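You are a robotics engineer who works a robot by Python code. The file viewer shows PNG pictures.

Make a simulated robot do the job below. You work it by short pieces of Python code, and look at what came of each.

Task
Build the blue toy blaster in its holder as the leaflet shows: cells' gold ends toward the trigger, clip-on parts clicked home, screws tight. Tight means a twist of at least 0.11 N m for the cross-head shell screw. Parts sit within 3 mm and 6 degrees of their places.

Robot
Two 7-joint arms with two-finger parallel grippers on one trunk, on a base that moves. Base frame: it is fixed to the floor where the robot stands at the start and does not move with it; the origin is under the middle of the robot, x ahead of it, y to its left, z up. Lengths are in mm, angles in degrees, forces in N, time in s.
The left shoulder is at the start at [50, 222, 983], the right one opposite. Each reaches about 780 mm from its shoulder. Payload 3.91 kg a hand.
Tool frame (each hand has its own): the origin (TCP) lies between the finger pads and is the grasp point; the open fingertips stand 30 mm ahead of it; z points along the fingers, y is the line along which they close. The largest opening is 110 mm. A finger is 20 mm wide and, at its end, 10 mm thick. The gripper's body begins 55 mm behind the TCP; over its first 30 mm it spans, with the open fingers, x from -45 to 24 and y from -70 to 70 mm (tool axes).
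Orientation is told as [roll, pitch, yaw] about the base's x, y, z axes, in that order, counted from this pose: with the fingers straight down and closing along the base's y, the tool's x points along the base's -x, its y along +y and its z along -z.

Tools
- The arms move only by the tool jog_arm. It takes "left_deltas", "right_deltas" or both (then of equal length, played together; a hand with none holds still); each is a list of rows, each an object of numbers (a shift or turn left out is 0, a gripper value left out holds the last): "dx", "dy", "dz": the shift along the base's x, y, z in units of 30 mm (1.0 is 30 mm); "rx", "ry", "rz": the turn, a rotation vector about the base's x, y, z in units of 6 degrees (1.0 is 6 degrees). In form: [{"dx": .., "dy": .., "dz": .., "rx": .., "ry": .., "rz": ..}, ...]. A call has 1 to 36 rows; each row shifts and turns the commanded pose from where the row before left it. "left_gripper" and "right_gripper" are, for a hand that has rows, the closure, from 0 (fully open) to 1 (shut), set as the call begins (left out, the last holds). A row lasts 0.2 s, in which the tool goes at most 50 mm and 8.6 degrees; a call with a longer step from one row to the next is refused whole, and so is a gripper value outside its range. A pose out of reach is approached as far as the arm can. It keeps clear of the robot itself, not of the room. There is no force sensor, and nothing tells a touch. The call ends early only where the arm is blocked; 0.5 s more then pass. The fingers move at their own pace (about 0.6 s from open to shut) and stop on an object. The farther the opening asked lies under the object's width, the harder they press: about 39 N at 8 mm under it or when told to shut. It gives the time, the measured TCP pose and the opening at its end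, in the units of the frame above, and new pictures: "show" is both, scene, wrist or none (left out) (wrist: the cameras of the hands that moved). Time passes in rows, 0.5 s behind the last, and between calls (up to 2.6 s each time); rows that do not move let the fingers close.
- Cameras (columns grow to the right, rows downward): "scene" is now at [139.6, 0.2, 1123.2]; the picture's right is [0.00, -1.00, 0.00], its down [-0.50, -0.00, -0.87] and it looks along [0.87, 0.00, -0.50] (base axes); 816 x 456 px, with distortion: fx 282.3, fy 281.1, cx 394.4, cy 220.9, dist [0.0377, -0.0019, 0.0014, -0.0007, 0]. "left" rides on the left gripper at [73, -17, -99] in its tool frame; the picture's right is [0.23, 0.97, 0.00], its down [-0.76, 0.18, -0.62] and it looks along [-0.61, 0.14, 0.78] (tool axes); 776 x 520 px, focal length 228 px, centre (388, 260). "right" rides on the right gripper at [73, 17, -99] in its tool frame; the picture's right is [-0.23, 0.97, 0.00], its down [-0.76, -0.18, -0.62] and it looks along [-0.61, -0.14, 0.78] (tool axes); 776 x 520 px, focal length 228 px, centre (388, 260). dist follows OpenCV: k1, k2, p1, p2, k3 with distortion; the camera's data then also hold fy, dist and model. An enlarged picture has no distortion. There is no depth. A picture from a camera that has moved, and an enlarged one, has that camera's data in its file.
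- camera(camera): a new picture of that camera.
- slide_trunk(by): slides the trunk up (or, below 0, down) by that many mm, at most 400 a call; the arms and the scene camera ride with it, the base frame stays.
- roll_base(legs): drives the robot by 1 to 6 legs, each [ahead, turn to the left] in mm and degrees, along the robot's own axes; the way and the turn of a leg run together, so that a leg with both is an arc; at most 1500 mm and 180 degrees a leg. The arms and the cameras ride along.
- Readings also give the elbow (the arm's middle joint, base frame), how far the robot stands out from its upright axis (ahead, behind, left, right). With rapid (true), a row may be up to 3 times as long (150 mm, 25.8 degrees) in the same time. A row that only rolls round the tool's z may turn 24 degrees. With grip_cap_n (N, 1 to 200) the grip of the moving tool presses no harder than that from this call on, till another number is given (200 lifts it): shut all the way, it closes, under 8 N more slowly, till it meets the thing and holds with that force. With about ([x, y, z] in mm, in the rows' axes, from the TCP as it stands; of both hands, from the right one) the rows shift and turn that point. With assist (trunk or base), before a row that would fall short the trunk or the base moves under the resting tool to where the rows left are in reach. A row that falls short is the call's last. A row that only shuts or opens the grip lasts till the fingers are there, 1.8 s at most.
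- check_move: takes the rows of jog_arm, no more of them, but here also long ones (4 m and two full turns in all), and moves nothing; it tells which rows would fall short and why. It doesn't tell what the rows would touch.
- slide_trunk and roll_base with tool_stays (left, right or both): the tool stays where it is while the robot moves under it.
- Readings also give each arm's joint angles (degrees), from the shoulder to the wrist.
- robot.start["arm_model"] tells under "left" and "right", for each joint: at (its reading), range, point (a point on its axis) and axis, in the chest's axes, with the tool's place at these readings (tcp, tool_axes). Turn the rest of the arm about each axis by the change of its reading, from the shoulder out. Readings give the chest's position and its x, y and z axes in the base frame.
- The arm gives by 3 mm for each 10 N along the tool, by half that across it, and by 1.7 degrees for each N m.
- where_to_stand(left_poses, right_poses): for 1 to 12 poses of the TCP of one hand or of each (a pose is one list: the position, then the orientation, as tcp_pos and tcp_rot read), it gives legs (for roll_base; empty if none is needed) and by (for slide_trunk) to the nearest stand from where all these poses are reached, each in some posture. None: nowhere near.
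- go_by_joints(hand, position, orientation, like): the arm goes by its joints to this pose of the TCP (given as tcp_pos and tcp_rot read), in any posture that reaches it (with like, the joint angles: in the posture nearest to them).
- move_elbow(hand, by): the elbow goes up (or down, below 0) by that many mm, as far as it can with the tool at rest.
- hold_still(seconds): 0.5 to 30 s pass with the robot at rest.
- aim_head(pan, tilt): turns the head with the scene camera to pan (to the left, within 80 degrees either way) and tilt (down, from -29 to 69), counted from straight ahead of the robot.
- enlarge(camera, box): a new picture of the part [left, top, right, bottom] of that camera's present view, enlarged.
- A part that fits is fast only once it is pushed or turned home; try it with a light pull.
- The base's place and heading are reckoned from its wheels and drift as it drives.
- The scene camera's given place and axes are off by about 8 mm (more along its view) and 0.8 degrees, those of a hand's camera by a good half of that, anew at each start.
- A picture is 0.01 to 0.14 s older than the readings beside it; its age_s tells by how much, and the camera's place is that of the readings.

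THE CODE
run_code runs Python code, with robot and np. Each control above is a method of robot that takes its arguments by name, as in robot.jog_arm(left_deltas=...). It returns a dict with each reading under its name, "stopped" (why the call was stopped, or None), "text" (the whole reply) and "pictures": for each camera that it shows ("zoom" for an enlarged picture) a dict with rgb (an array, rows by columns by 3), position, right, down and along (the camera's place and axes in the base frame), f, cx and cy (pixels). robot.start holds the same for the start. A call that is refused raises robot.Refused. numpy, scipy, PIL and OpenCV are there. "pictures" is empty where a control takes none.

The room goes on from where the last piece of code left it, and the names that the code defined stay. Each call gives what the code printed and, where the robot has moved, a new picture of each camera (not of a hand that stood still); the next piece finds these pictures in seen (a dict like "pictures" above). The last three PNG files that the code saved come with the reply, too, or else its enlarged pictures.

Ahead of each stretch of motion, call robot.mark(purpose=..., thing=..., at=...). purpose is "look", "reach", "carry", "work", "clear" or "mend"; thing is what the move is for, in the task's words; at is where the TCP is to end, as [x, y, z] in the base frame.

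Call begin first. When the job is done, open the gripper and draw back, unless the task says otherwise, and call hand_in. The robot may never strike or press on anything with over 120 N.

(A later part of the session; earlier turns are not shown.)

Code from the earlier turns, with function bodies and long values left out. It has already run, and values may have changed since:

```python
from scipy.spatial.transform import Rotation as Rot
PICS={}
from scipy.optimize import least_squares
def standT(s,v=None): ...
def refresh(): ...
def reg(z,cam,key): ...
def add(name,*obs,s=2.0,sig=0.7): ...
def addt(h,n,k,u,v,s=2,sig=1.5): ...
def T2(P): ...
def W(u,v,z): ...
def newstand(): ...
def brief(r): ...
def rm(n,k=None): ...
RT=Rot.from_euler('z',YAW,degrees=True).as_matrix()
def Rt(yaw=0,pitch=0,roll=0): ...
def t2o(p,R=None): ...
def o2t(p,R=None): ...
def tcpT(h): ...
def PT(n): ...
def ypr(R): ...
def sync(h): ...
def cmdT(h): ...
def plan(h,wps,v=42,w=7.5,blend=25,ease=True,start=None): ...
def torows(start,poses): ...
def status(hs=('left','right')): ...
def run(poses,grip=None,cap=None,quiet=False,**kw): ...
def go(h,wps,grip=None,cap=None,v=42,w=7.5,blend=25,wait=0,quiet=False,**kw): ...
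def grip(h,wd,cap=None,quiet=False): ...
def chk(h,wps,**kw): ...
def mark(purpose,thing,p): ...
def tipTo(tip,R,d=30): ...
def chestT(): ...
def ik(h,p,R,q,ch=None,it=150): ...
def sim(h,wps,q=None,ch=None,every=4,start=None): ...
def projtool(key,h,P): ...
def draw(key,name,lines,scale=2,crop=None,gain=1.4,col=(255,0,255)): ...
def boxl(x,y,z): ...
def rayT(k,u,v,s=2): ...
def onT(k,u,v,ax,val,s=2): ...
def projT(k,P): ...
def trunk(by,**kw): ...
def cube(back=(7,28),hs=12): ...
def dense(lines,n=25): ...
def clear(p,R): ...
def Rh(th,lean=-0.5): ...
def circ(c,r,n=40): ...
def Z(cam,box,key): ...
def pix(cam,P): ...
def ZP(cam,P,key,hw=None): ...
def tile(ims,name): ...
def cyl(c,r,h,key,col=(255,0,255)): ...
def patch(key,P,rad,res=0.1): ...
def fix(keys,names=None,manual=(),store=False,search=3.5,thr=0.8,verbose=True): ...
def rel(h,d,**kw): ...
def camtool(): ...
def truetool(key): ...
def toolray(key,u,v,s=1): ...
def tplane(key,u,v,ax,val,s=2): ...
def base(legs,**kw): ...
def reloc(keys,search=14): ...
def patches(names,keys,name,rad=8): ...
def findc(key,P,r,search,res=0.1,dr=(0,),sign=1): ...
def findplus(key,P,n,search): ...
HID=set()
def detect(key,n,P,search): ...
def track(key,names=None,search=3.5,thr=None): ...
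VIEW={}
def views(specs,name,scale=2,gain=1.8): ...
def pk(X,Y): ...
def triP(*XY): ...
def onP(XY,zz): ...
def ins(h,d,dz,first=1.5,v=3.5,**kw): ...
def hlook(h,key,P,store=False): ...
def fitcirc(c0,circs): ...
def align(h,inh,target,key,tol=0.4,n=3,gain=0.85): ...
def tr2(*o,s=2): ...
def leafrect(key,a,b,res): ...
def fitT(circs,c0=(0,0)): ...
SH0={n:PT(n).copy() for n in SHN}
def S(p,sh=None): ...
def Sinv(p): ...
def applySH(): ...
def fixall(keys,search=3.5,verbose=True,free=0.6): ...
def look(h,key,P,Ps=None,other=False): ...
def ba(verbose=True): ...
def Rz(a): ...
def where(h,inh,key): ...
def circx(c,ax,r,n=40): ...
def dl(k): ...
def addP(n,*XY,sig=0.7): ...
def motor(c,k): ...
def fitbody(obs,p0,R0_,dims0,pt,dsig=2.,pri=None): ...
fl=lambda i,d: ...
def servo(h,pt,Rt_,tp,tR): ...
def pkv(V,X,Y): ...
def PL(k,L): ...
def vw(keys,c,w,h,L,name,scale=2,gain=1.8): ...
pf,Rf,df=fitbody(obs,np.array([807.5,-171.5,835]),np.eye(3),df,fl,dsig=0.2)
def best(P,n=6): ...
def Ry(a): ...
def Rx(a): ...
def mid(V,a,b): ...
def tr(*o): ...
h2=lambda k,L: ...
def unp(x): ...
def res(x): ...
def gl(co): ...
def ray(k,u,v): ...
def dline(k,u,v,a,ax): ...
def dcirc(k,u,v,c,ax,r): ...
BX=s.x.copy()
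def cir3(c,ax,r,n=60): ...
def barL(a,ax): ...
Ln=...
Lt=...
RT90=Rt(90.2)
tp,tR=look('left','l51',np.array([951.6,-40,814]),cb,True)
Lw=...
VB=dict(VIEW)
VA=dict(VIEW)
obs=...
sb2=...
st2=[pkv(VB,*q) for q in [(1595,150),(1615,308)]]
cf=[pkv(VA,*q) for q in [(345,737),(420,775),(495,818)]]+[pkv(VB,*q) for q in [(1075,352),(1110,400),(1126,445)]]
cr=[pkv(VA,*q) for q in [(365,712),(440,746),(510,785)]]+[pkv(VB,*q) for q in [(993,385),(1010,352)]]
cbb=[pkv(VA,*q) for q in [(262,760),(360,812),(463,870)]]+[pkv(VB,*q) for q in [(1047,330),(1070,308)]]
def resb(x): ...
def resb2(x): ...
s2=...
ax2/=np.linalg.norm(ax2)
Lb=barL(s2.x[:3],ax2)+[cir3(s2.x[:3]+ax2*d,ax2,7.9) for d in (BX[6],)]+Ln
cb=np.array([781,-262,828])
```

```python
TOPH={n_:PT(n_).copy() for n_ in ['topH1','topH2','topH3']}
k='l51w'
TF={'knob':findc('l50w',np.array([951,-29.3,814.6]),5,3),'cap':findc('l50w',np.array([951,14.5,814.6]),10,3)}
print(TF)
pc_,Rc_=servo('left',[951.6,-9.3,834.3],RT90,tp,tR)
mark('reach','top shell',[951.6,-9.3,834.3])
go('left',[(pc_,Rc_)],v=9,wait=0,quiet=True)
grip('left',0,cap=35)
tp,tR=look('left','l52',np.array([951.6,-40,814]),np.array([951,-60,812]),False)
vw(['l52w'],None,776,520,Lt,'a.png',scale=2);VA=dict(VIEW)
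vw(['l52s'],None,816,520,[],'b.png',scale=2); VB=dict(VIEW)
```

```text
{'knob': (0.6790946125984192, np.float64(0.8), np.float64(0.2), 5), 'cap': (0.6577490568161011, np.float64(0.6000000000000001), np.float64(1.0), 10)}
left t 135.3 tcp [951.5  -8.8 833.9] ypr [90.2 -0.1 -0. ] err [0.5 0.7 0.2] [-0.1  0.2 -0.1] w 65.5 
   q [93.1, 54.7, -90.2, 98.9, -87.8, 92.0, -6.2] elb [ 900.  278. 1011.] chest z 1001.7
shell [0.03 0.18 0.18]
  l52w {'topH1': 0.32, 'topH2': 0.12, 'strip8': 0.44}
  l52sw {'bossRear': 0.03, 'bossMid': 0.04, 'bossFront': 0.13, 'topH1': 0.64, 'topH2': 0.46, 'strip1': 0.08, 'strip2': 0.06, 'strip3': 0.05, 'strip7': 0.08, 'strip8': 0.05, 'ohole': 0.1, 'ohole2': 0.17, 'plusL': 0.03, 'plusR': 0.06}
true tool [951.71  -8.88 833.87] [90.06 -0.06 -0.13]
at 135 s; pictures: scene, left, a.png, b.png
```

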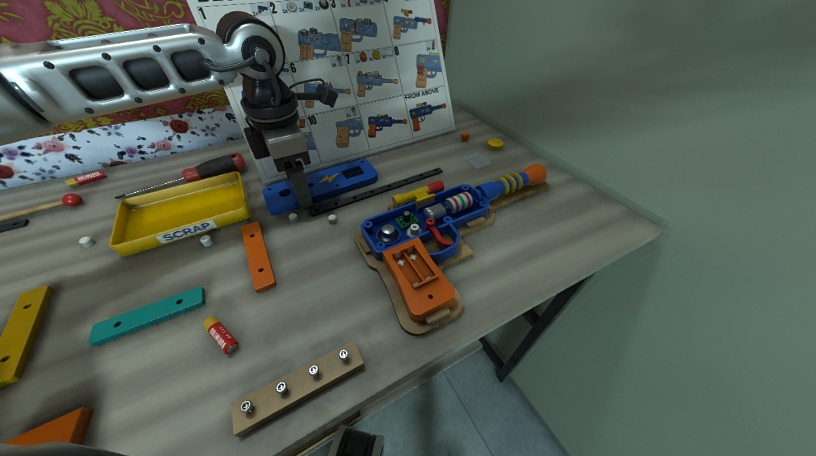

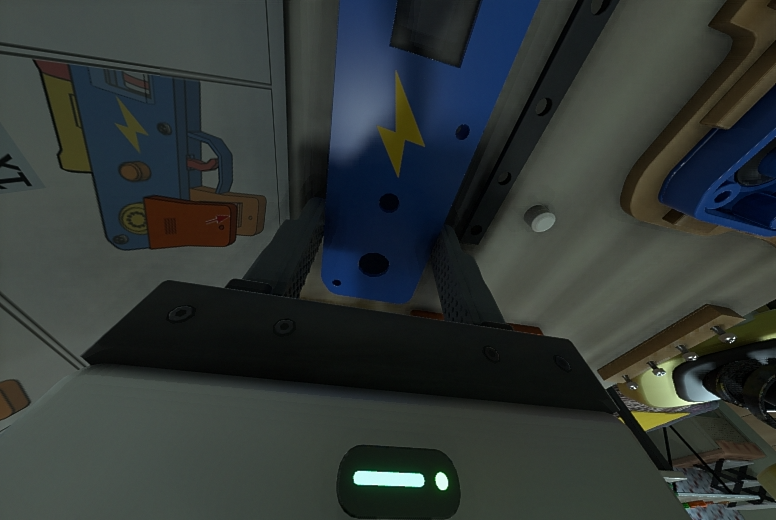

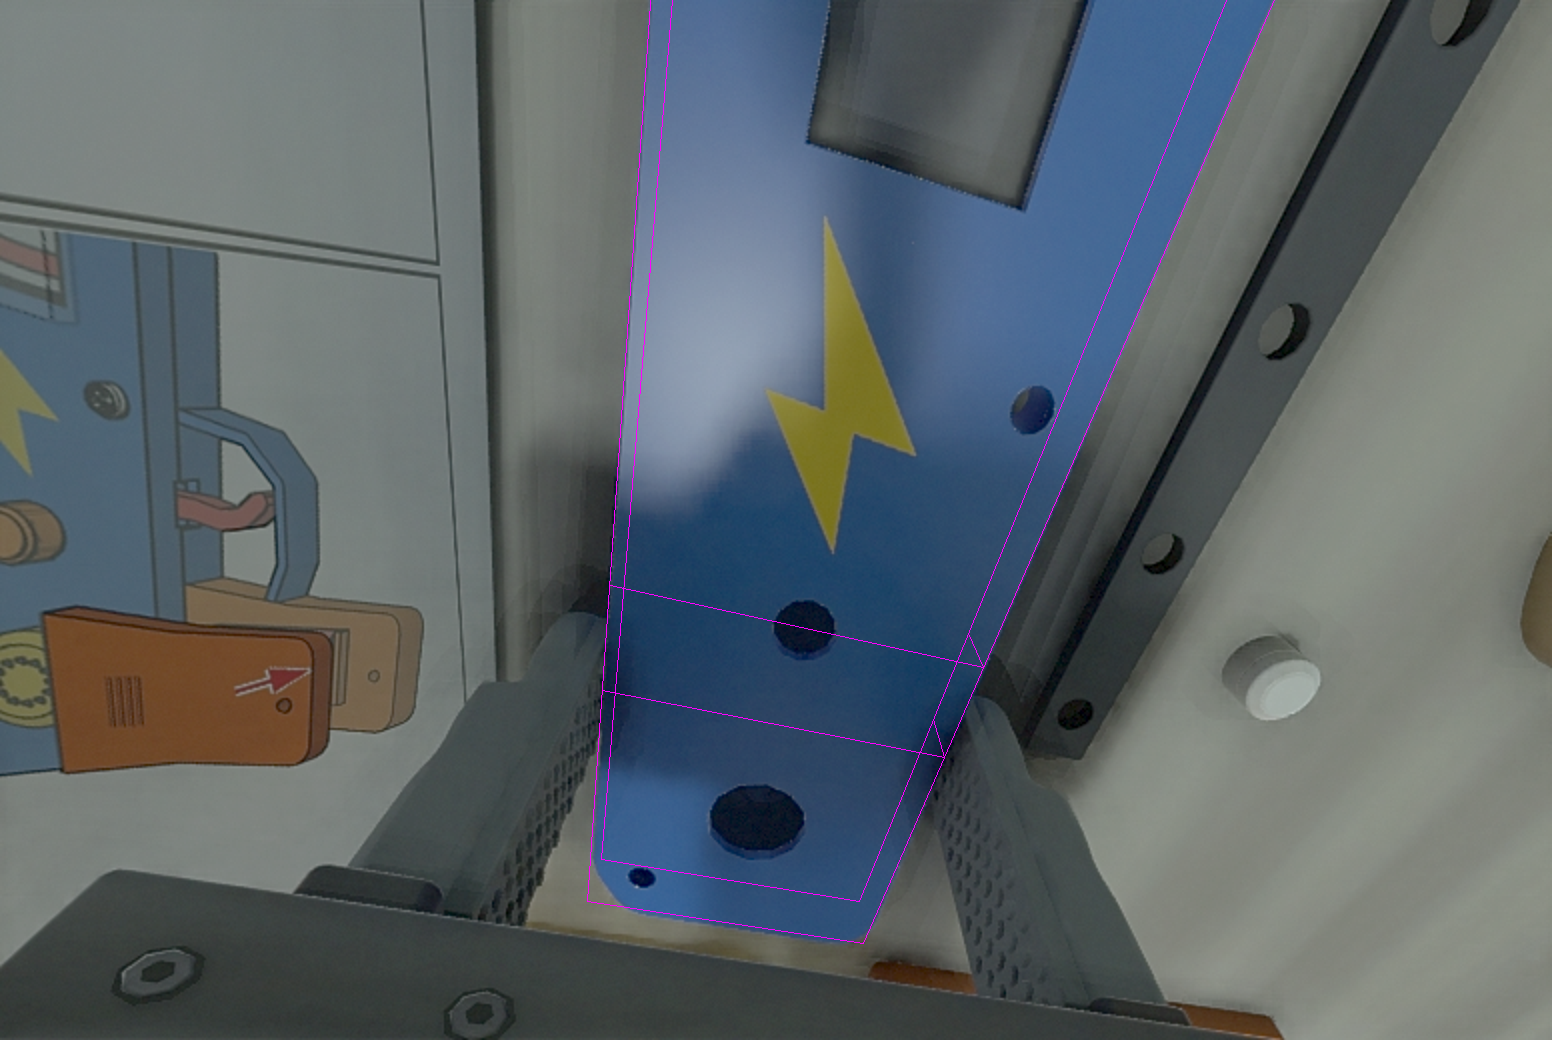

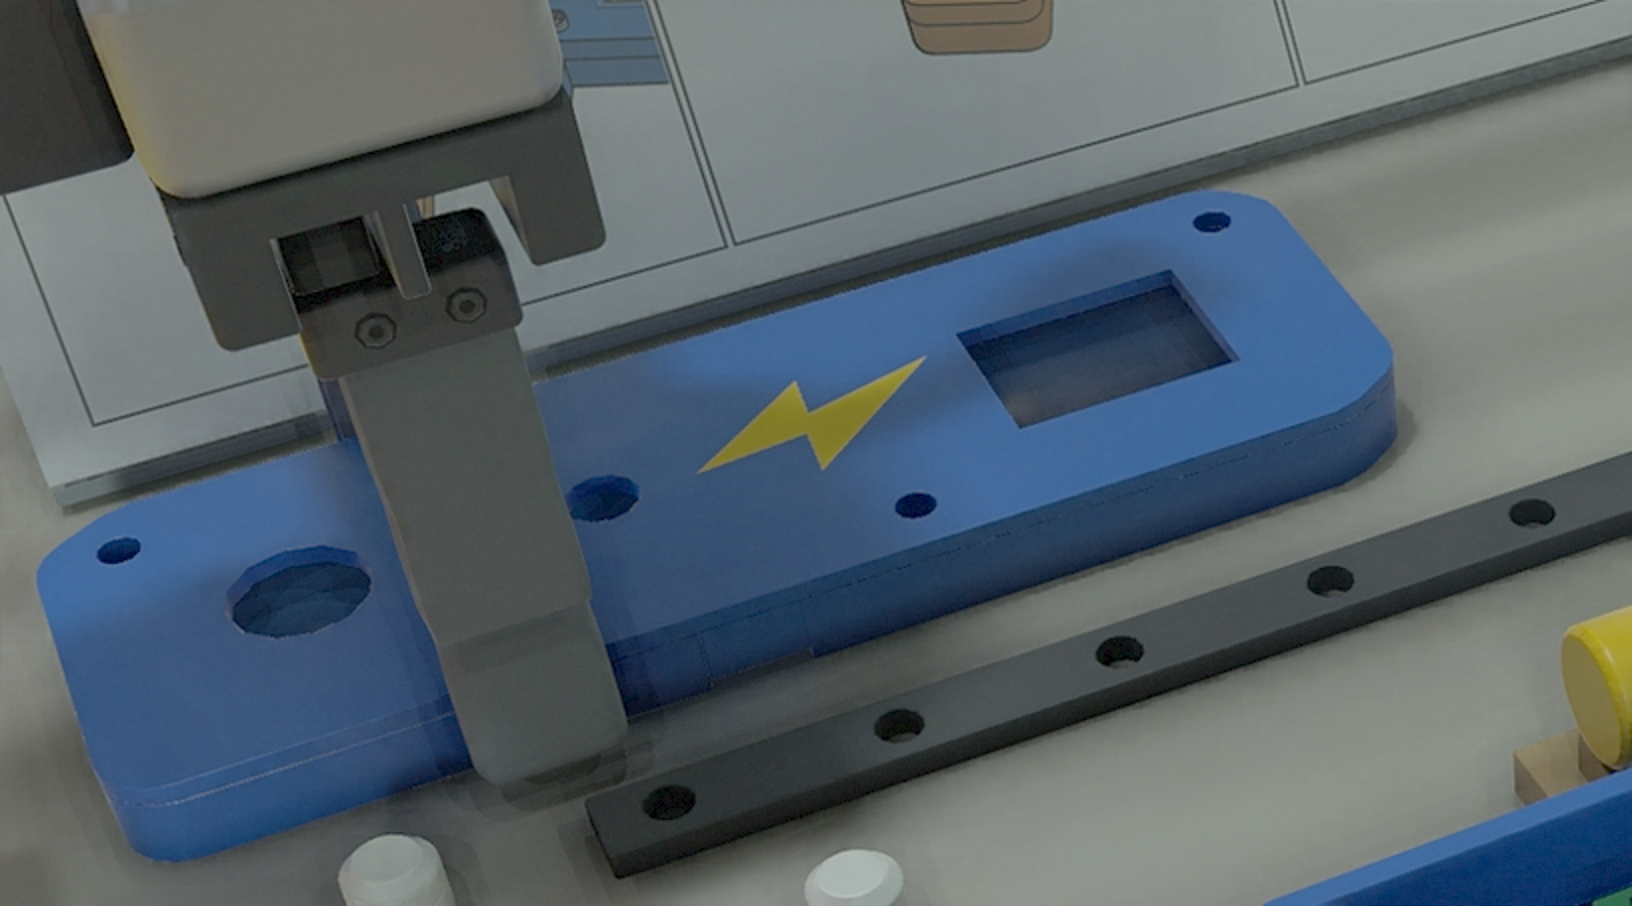

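```python
HID|={'topH1','topH2','topH3'}
# top shell's features in nominal (assembled) coordinates
src=np.array([TOPH[n_][:2] for n_ in ['topH1','topH2','topH3']]); dst=np.array([SH0[n_][:2] for n_ in ['bossRear','bossMid','bossFront']])
ca,cd=src.mean(0),dst.mean(0); A_=src-ca;B_=dst-cd; th=np.arctan2((A_[:,0]*B_[:,1]-A_[:,1]*B_[:,0]).sum(),(A_*B_).sum())
R2=np.array([[np.cos(th),-np.sin(th)],[np.sin(th),np.cos(th)]]); l2n=lambda p:np.r_[R2@(np.asarray(p)[:2]-ca)+cd,842.6]
print('turn',np.degrees(th),'res',[np.round(l2n(s_)[:2]-d_,2) for s_,d_ in zip(src,dst)])
TM={'H1':(l2n(src[0]),2.9),'H2':(l2n(src[1]),2.87),'H3':(l2n(src[2]),2.9)}
for n_,P_,r_ in [('knob',[951.6,-29.1,814.6],5.2),('cap',[951.6,15.3,814.6],10.3)]:
    o_=[findc(k,np.array(P_),r_,2,dr=np.arange(-0.8,0.81,0.2)) for k in ('l50w','s49t','l51sw')]; print(n_,np.round(o_,2).tolist())
    m_=np.mean(o_,0); TM[n_]=(l2n(np.array(P_)+[m_[1],m_[2],0]),m_[3])
print(TM)
p0,R0c=cmdT('left')
d_=np.array([-169.7,-109.7,846-800.3])
hov=p0+d_+[0.4,0.4,0]; Rh=Rz(0.2)@R0c
mark('carry','top shell',hov)
r=go('left',[(p0+[-3,0,45],R0c),(p0+[-60,-40,68],R0c),(hov+[8,5,18],Rh),(hov,Rh)],v=30,blend=15,wait=1)
cs=np.array([781.4,-160,850])
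tp,tR=look('left','l53',np.array([781.4,-150,860]),np.array([781.4,-230,845]),True)
vw(['l53sw'],cs,500,300,[],'a.png',scale=3);VA=dict(VIEW)
vw(['l53ow'],cs,776,520,[],'b.png',scale=2); VB=dict(VIEW)
```

```text
turn 0.06397035401867109 res [array([-0.02, -0.06]), array([0.  , 0.06]), array([0.01, 0.  ])]
knob [[0.65, 0.2, 0.0, 5.0], [0.7, -0.2, 0.6, 5.4], [0.54, -0.1, 0.4, 5.2]]
cap [[0.64, 0.0, 0.2, 10.1], [0.67, -0.2, 0.1, 10.1], [0.59, 0.0, 0.1, 9.9]]
{'H1': (array([803.75, -73.58, 842.6 ]), 2.9), 'H2': (array([ 757.86, -178.45,  842.6 ]), 2.87), 'H3': (array([ 804.79, -245.41,  842.6 ]), 2.9), 'knob': (array([ 781.81, -138.78,  842.6 ]), np.float64(5.2)), 'cap': (array([781.73, -94.58, 842.6 ]), np.float64(10.033333333333333))}
left t 137.9 tcp [ 781.2 -117.5  877.4] ypr [90.2 -0.   0.2] err [-0.5  1.4 -2. ] [ 0.1  0.1 -0.3] w 65.5 
   q [97.7, 29.6, -87.7, 107.2, -81.7, 93.9, 27.6] elb [ 895.  146. 1046.] chest z 1009.4
shell [0.1  0.26 0.18]
  l53w {'griphole': 0.2, 'strip7': 0.1, 'strip8': 0.13, 'minusR': 0.28}
  l53sw {'bossMid': 0.15, 'bossFront': 0.16, 'strip7': 0.11, 'strip8': 0.05, 'ohole': 0.13, 'ohole2': 0.15, 'plusL': 0.05, 'plusR': 0.06}
  l53ow {'bossMid': 0.09, 'strip1': 0.13, 'strip2': 0.06, 'strip3': 0.2, 'plusR': 0.03}
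true tool [ 781.58 -116.81  877.97] [90.14  0.07  0.11]
at 138 s; pictures: scene, left, a.png, b.png
```

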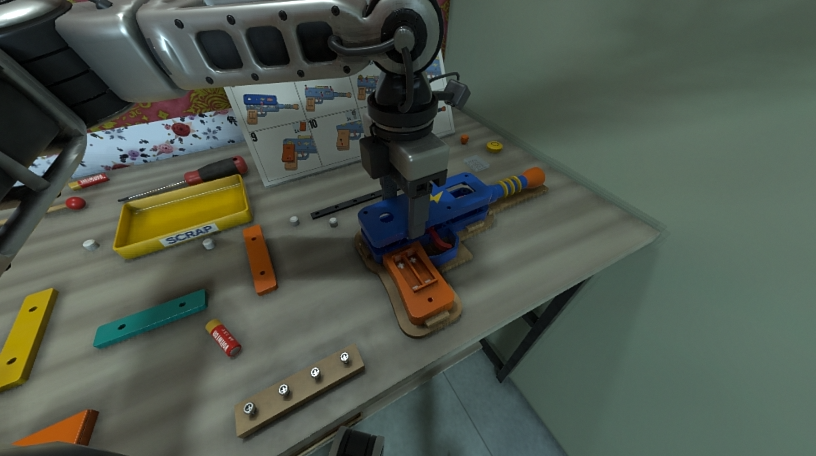

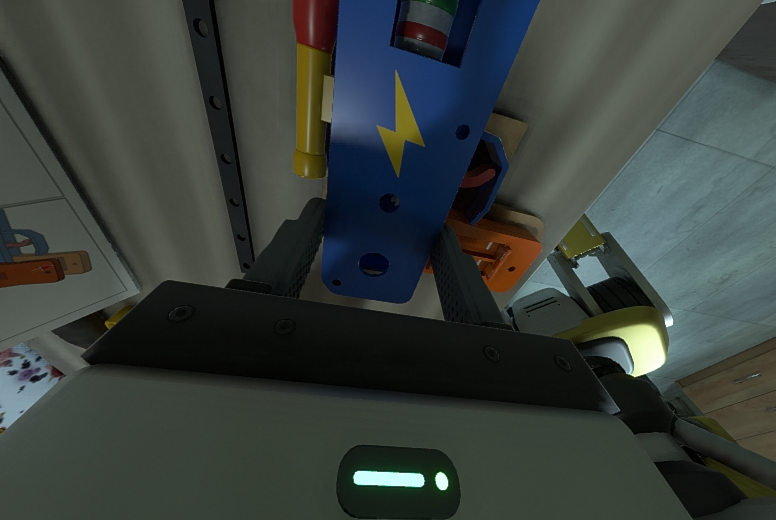

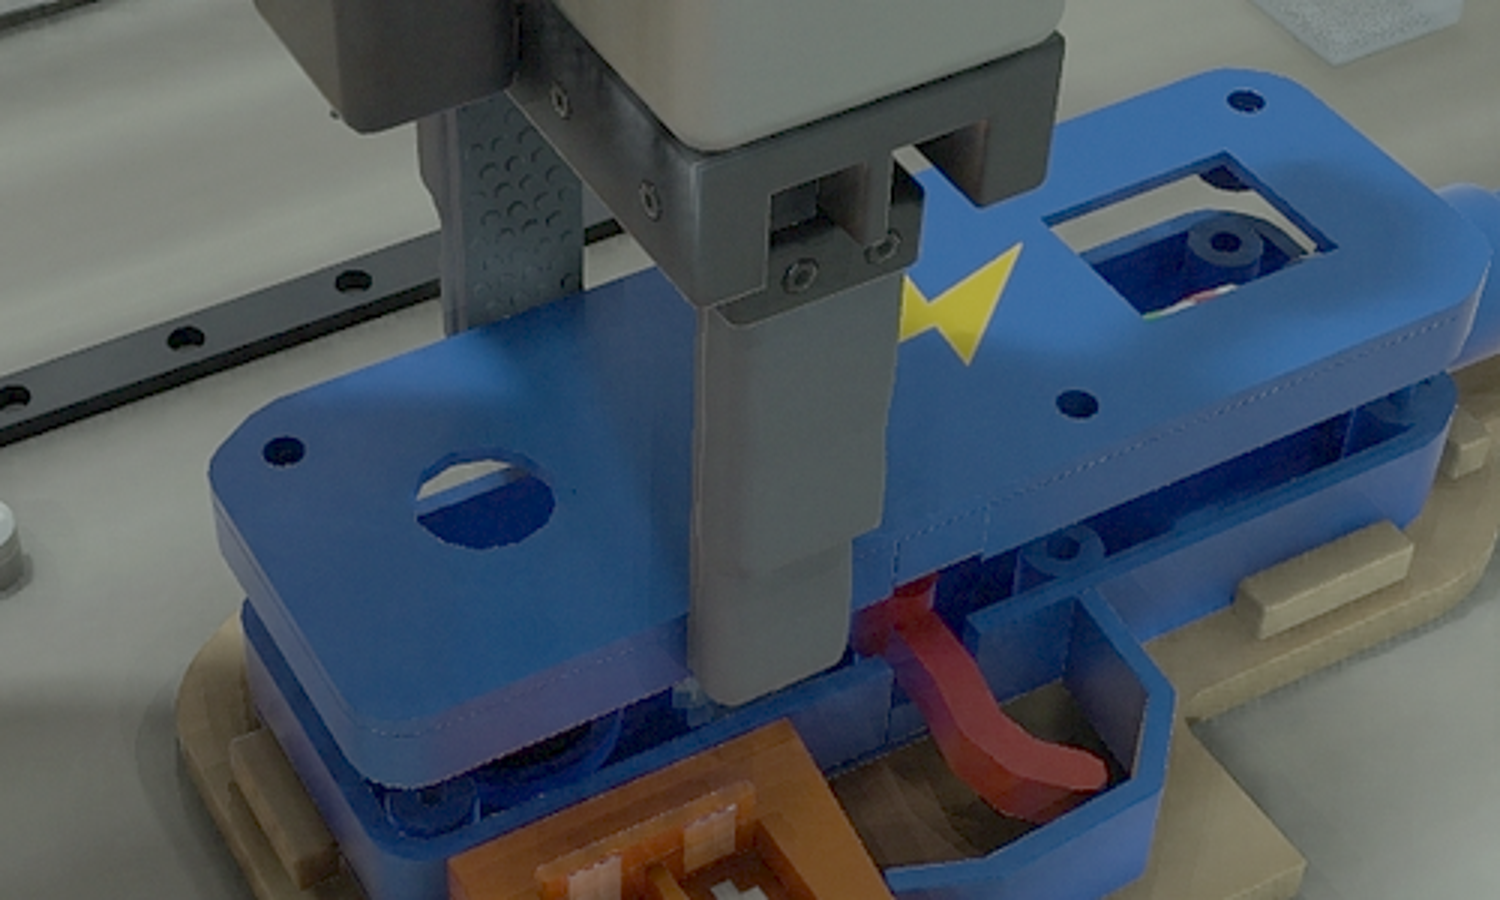

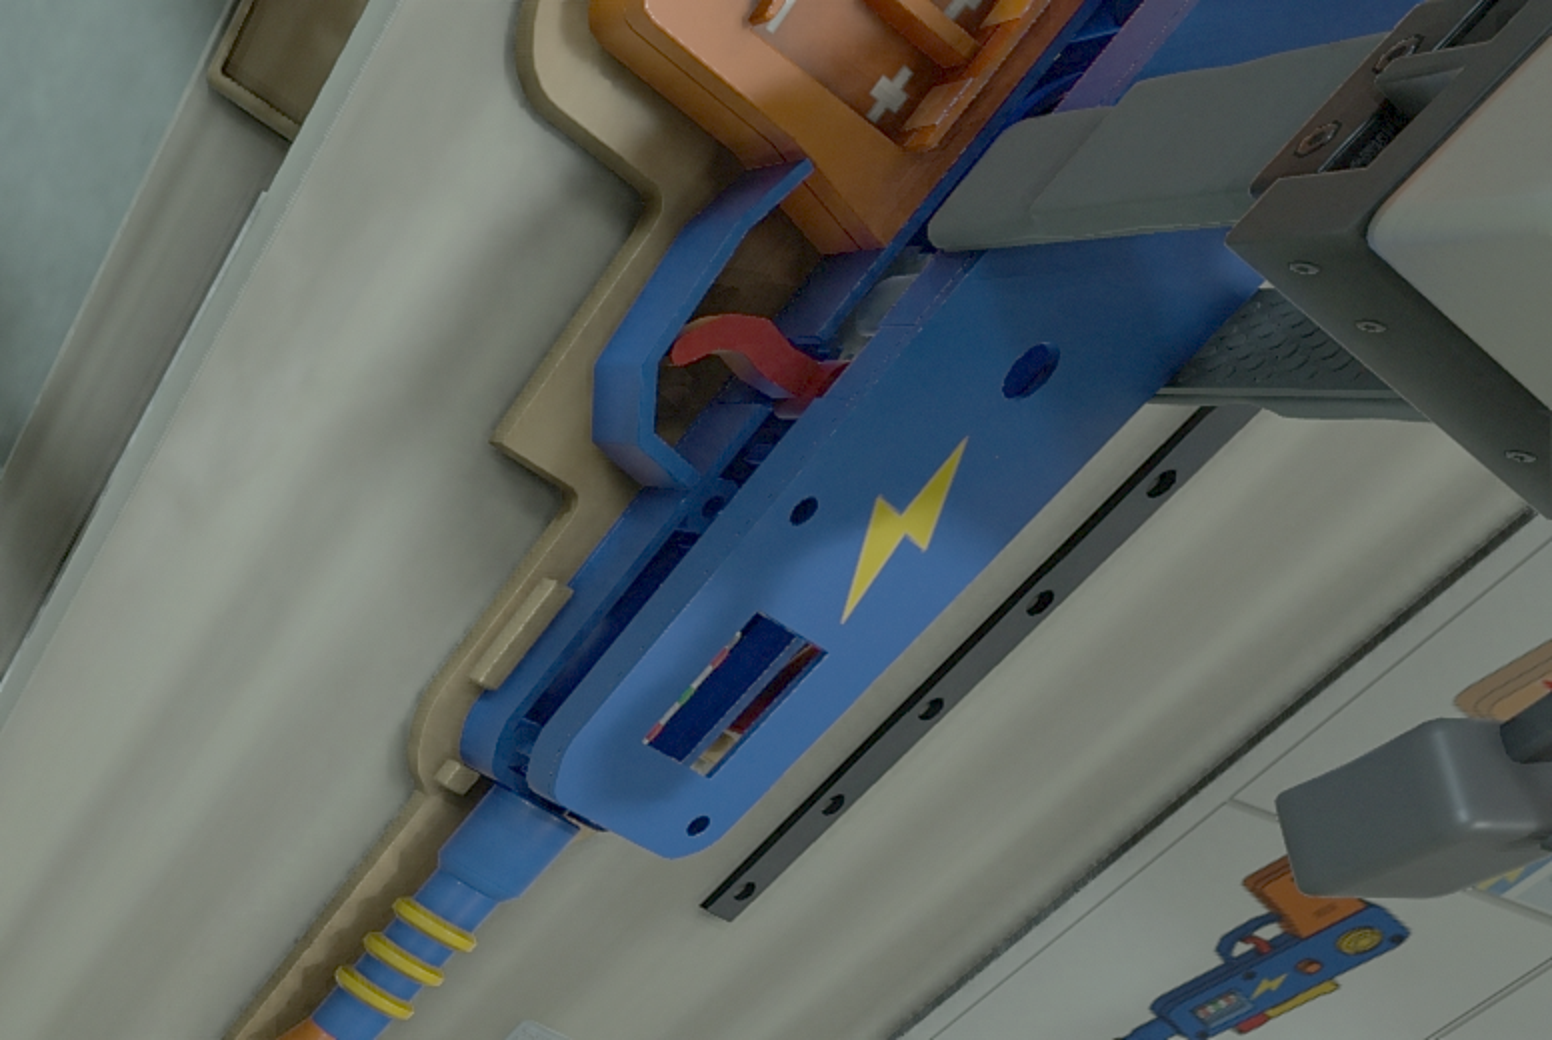

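```python
TC0=np.array([781.5,-160,842.6])
def tpose(x,P): return Rot.from_rotvec(x[3:6]).as_matrix()@(np.asarray(P,float)-TC0)+TC0+x[:3]
def fittop(keys,x0,model=None,search=3,thr=0.45,skip=()):
    model=model or TM; x=np.array(x0,float)
    for it,se in enumerate((search,1.2)):
        ob=[]
        for k in keys:
            H,W=PICS[k]['rgb'].shape[:2]
            for n_,(P,r_) in model.items():
                if (k,n_) in skip or n_ in skip: continue
                Q=tpose(x,P); uv=projT(k,Q)
                if not(12<uv[0]<W-12 and 12<uv[1]<H-12): continue
                try: sc,du,dv,_=findc(k,Q,r_,se)
                except Exception: continue
                if sc>thr and max(abs(du),abs(dv))<se-0.05: ob.append((k,n_,projT(k,Q+[du,dv,0]),sc))
        def rs(x):
            o=[]
            for k,n_,uv,sc in ob:
                Q=tpose(x,model[n_][0]); z=PICS[k]; mm=np.linalg.norm(RT@Q-z['p'])/z['f']; o+=list((projT(k,Q)-uv)*mm/0.15)
            return np.r_[o,(x[3:5]-x0[3:5])/0.02]
        s_=least_squares(rs,x,loss='soft_l1',x_scale=[1,1,1,.01,.01,.01]); x=s_.x
    print([(k,n_,round(sc,2),round(float(np.hypot(*s_.fun[2*i:2*i+2])*0.15),2)) for i,(k,n_,uv,sc) in enumerate(ob)])
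    print('top pose',x[:3],np.degrees(x[3:]))
    for n_ in ('pegRear','pegFront','bossRear','bossFront'):
        P=SH0[n_].copy(); P[2]=828.3; print(' ',n_,'offset',tpose(x,P)-S(P))
    return x
xt=fittop(['l53w','l53','l53sw','l53s','l53ow','l53o'],[0,1.5,16,0,0,0])
```

```text
[('l53w', 'H1', 0.57, 0.09), ('l53w', 'H2', 0.59, 0.25), ('l53w', 'cap', 0.51, 0.02), ('l53sw', 'H1', 0.59, 0.07), ('l53sw', 'H2', 0.58, 0.09), ('l53sw', 'H3', 0.55, 0.06), ('l53s', 'H2', 0.66, 0.17), ('l53s', 'H3', 0.61, 0.03), ('l53ow', 'H2', 0.58, 0.02), ('l53ow', 'H3', 0.56, 0.05), ('l53ow', 'knob', 0.47, 0.05), ('l53o', 'H2', 0.64, 0.22)]
top pose [-0.12  2.   16.22] [ 0.22 -0.14  0.37]
  pegRear offset [-0.5   1.68 16.49]
  pegFront offset [ 0.07  1.69 15.85]
  bossRear offset [-0.5   1.83 16.6 ]
  bossFront offset [ 0.07  1.83 15.96]
at 138 s; pictures: none, as the robot has not moved
```

```python
p0,R0c=cmdT('left'); Rn=Rz(-0.19)@Rx(-0.15)@R0c
r=go('left',[(p0+[0.75,-1.2,-2.0],Rn),(p0+[0.75,-1.2,-8.5],Rn)],v=3.5,blend=0,wait=1)
tp,tR=look('left','l54',np.array([781.4,-150,852]),np.array([781.4,-230,840]),True)
xt=fittop(['l54w','l54','l54sw','l54s','l54ow','l54o'],xt+[0.6,-1.2,-8.5,0,0,-0.003])
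ZP('right',np.array([781,-245,838]),'r54')
vw(['r54'],None,776,520,[],'b.png',scale=2); VB=dict(VIEW)
vw(['l54w'],None,776,520,[],'a.png',scale=2);VA=dict(VIEW)
```

```text
left t 139.0 tcp [ 783.1 -119.1  871.2] ypr [90.2 -0.   0.2] err [0.7 0.9 0.3] [ 0.2  0.1 -0.1] w 65.5 
   q [96.9, 29.4, -88.2, 106.8, -82.7, 93.3, 27.2] elb [ 896.  143. 1044.] chest z 1009.4
shell [0.14 0.32 0.21]
  l54w {'griphole': 0.27, 'strip7': 0.1, 'minusR': 0.27}
  l54sw {'bossFront': 0.09, 'strip7': 0.1, 'strip8': 0.12, 'ohole': 0.12, 'ohole2': 0.06, 'plusL': 0.05, 'plusR': 0.03}
  l54ow {'strip1': 0.05, 'strip2': 0.06, 'strip3': 0.08, 'plusR': 0.01}
true tool [ 783.19 -118.91  870.67] [90.15  0.04  0.08]
[('l54w', 'H1', 0.57, 0.03), ('l54w', 'H2', 0.62, 0.2), ('l54w', 'cap', 0.55, 0.05), ('l54', 'knob', 0.48, 0.07), ('l54sw', 'H1', 0.61, 0.02), ('l54sw', 'H2', 0.59, 0.01), ('l54sw', 'H3', 0.56, 0.1), ('l54sw', 'cap', 0.55, 0.11), ('l54s', 'H2', 0.64, 0.01), ('l54s', 'H3', 0.62, 0.02), ('l54ow', 'H2', 0.58, 0.05), ('l54ow', 'H3', 0.55, 0.09), ('l54o', 'H2', 0.63, 0.18)]
top pose [ 1.47 -0.13  8.96] [ 0.19 -0.08  0.35]
  pegRear offset [ 1.11 -0.5   9.21]
  pegFront offset [ 1.51 -0.5   8.65]
  bossRear offset [ 1.11 -0.4   9.27]
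  bossFront offset [ 1.51 -0.39  8.71]
at 139 s; pictures: scene, left, b.png, a.png
```

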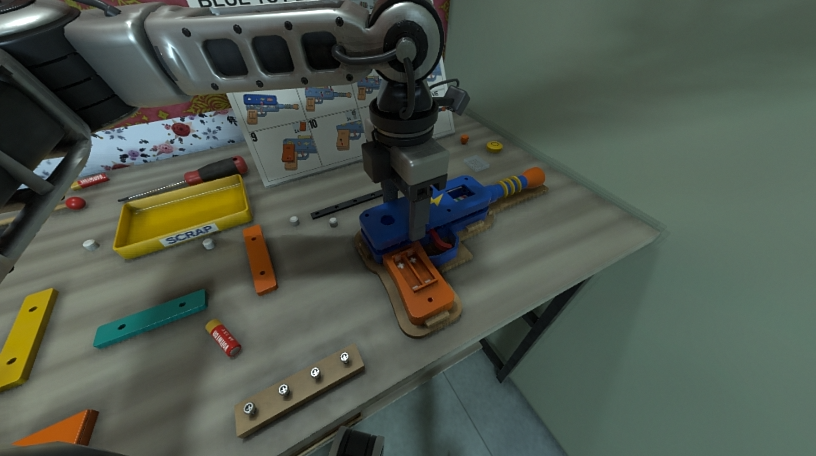

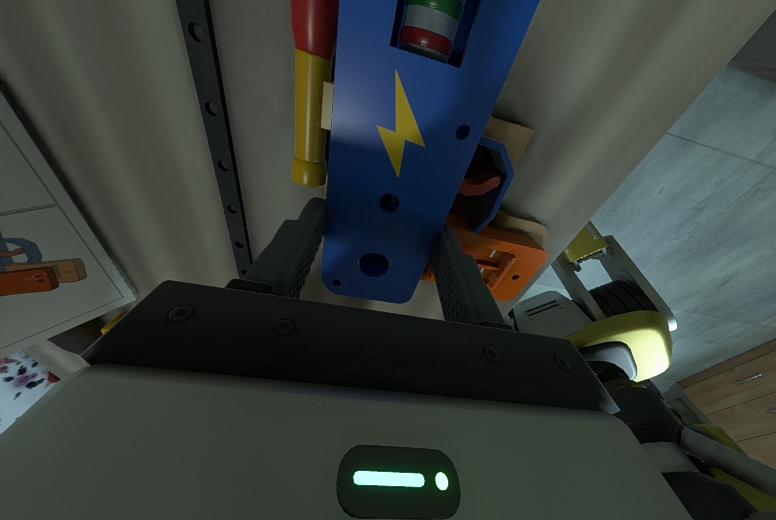

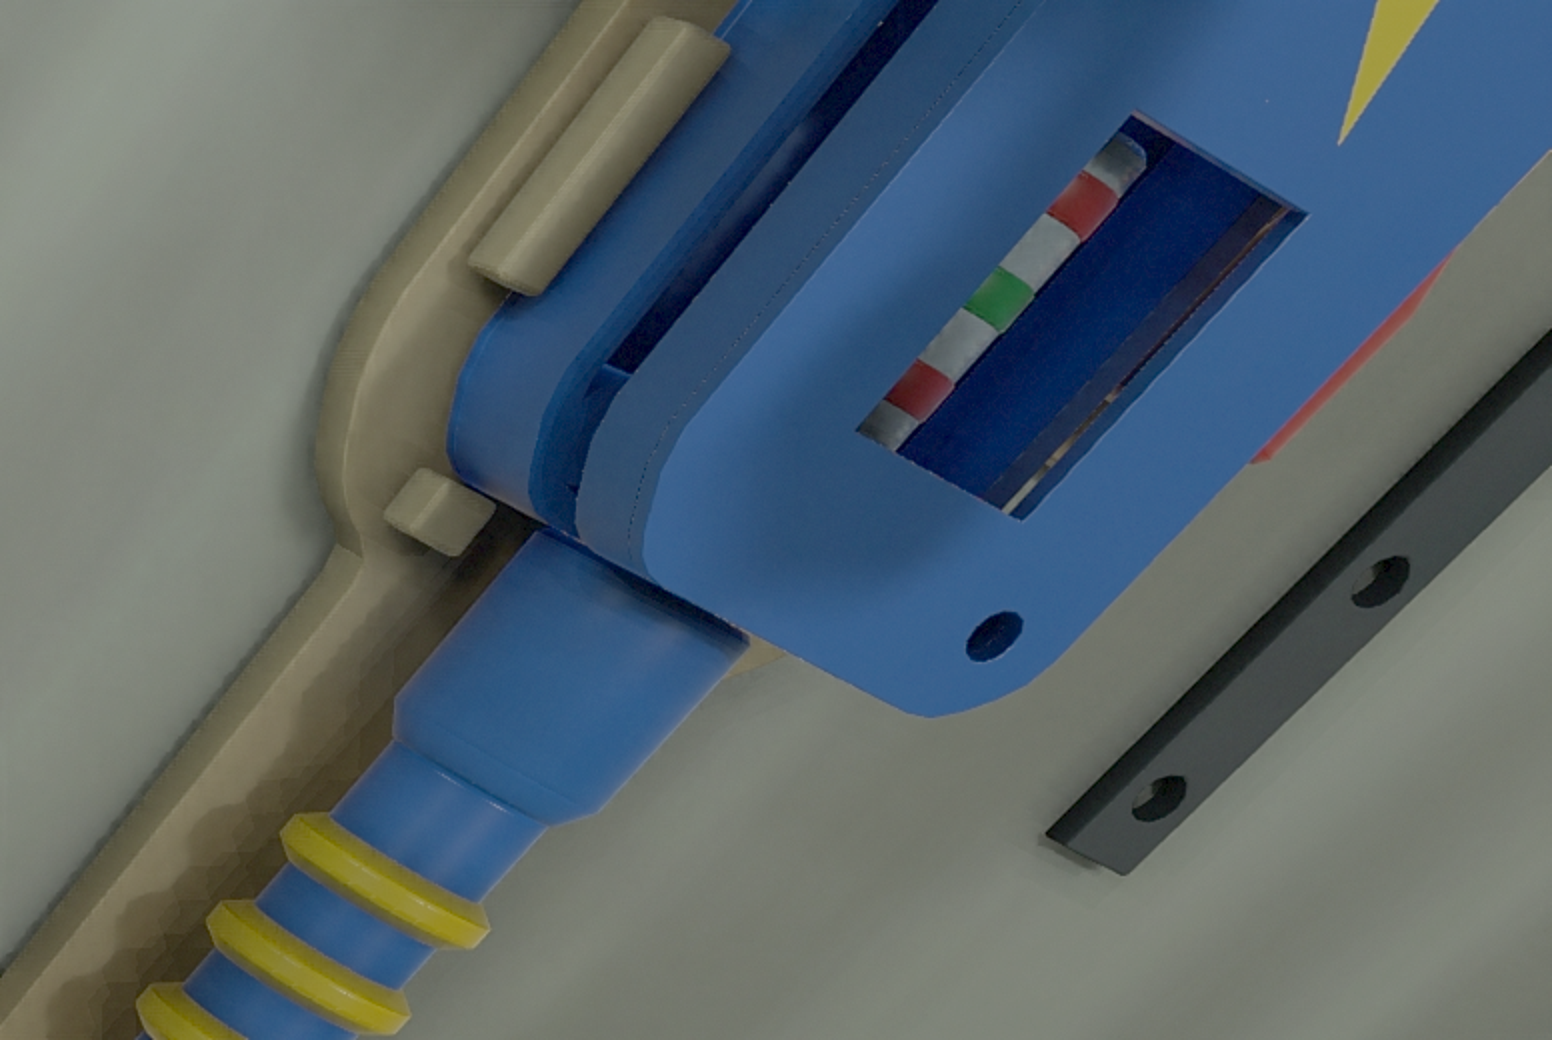

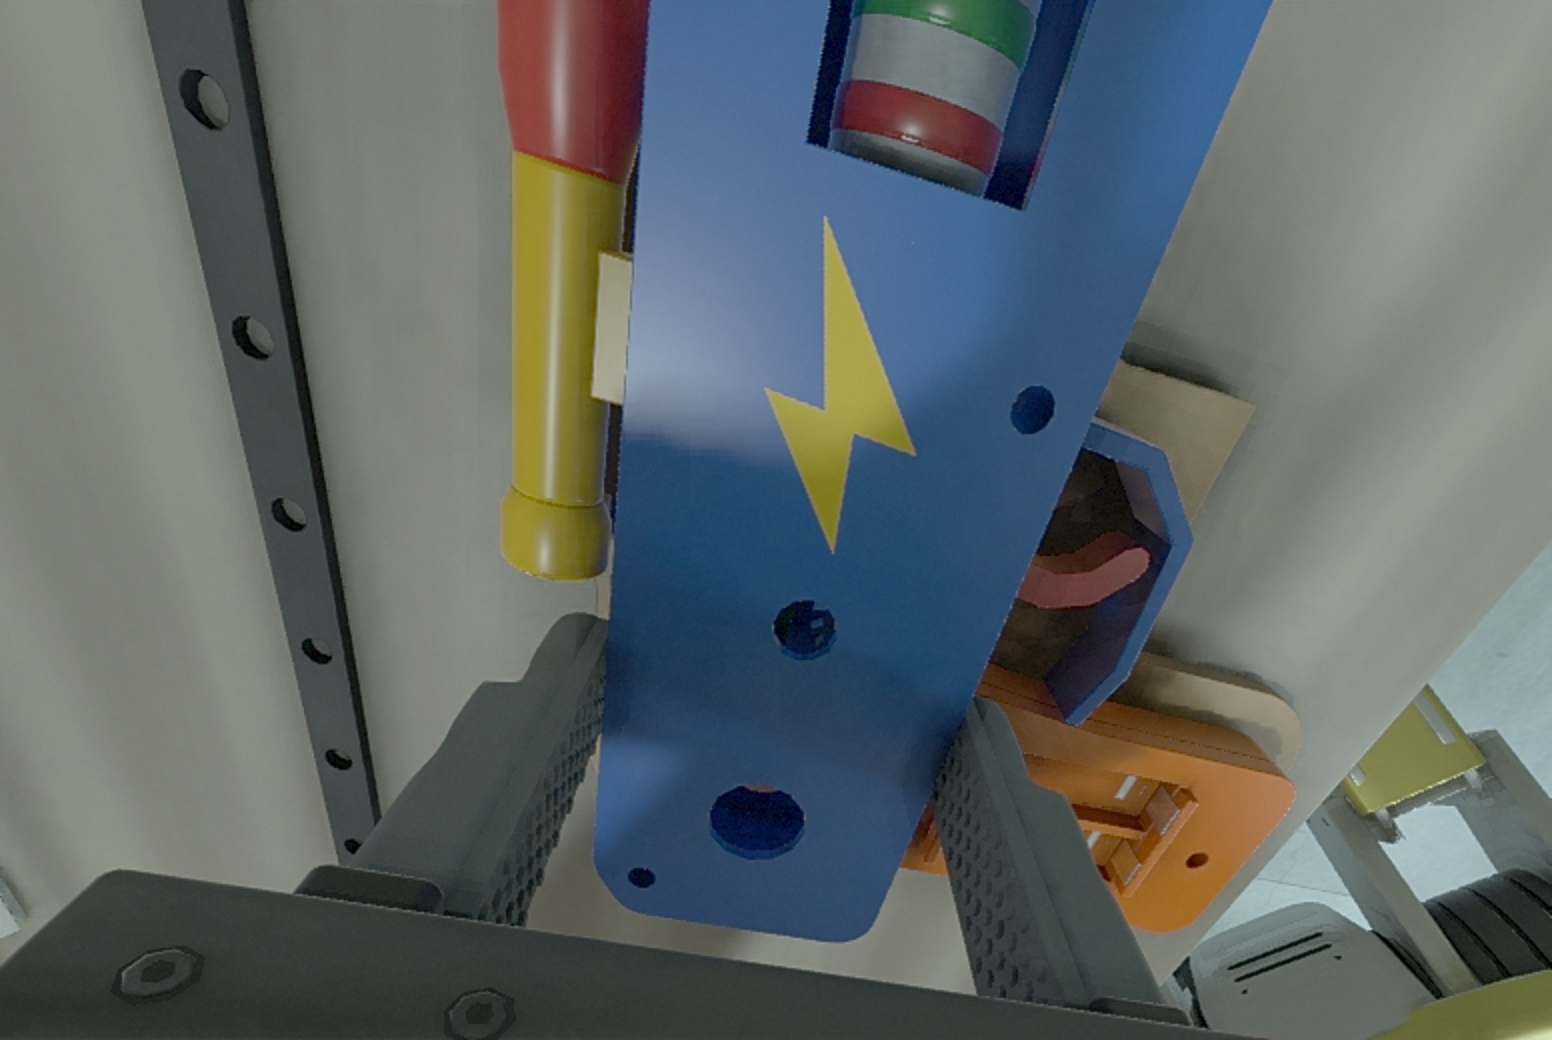

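```python
p0,R0c=cmdT('left'); Rn=Rz(-0.1)@R0c
r=go('left',[(p0+[-0.8,0.55,-1.5],Rn),(p0+[-1.1,0.5,-5],Rn),(p0+[-1.1,0.5,-11.5],Rn)],v=2.6,blend=0,wait=1)
HID|={'bossRear','bossMid','bossFront'}
tp,tR=look('left','l55',np.array([781.4,-150,843]),np.array([781.4,-230,835]),True)
xt=fittop(['l55w','l55','l55sw','l55s','l55ow','l55o'],[0.3,0.2,0.5,0,0,0.003],search=3.5)
ZP('right',np.array([781,-245,832]),'r55')
vw(['r55'],None,776,520,[],'b.png',scale=2); VB=dict(VIEW)
vw(['l55sw'],np.array([781,-160,835]),500,300,[],'a.png',scale=3);VA=dict(VIEW)
```

```text
left t 140.5 tcp [ 780.1 -119.4  862. ] ypr [90.2 -0.1  0.1] err [-1.2  0.2  2.6] [0.1 0.2 0. ] w 65.5 
   q [95.9, 29.5, -88.8, 107.4, -83.8, 92.3, 27.6] elb [ 895.  145. 1037.] chest z 1009.6
shell [-0.03  0.02  0.11]
  l55w {'griphole': 0.15, 'strip7': 0.06, 'minusR': 0.15}
  l55sw {'strip7': 0.05, 'strip8': 0.11, 'ohole': 0.11, 'ohole2': 0.09, 'plusL': 0.04, 'plusR': 0.05}
  l55ow {'strip1': 0.14, 'strip2': 0.09, 'strip3': 0.16, 'plusR': 0.02}
true tool [ 781.7  -118.16  861.37] [90.17 -0.09 -0.13]
[('l55w', 'H1', 0.58, 0.09), ('l55w', 'H2', 0.58, 0.42), ('l55w', 'cap', 0.54, 0.1), ('l55', 'knob', 0.47, 0.21), ('l55sw', 'H1', 0.58, 0.15), ('l55sw', 'H2', 0.58, 0.09), ('l55sw', 'H3', 0.57, 0.08), ('l55sw', 'cap', 0.47, 0.04), ('l55s', 'H2', 0.64, 0.08), ('l55s', 'H3', 0.6, 0.1), ('l55ow', 'H2', 0.55, 0.04), ('l55ow', 'H3', 0.57, 0.16), ('l55ow', 'knob', 0.49, 0.28), ('l55o', 'H2', 0.6, 0.31)]
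top pose [-0.21  0.36 -0.21] [ 0.06 -0.07  0.27]
  pegRear offset [-0.42  0.27 -0.13]
  pegFront offset [ 0.05  0.27 -0.33]
  bossRear offset [-0.42  0.39 -0.08]
  bossFront offset [ 0.05  0.4  -0.27]
at 141 s; pictures: scene, left, b.png, a.png
```

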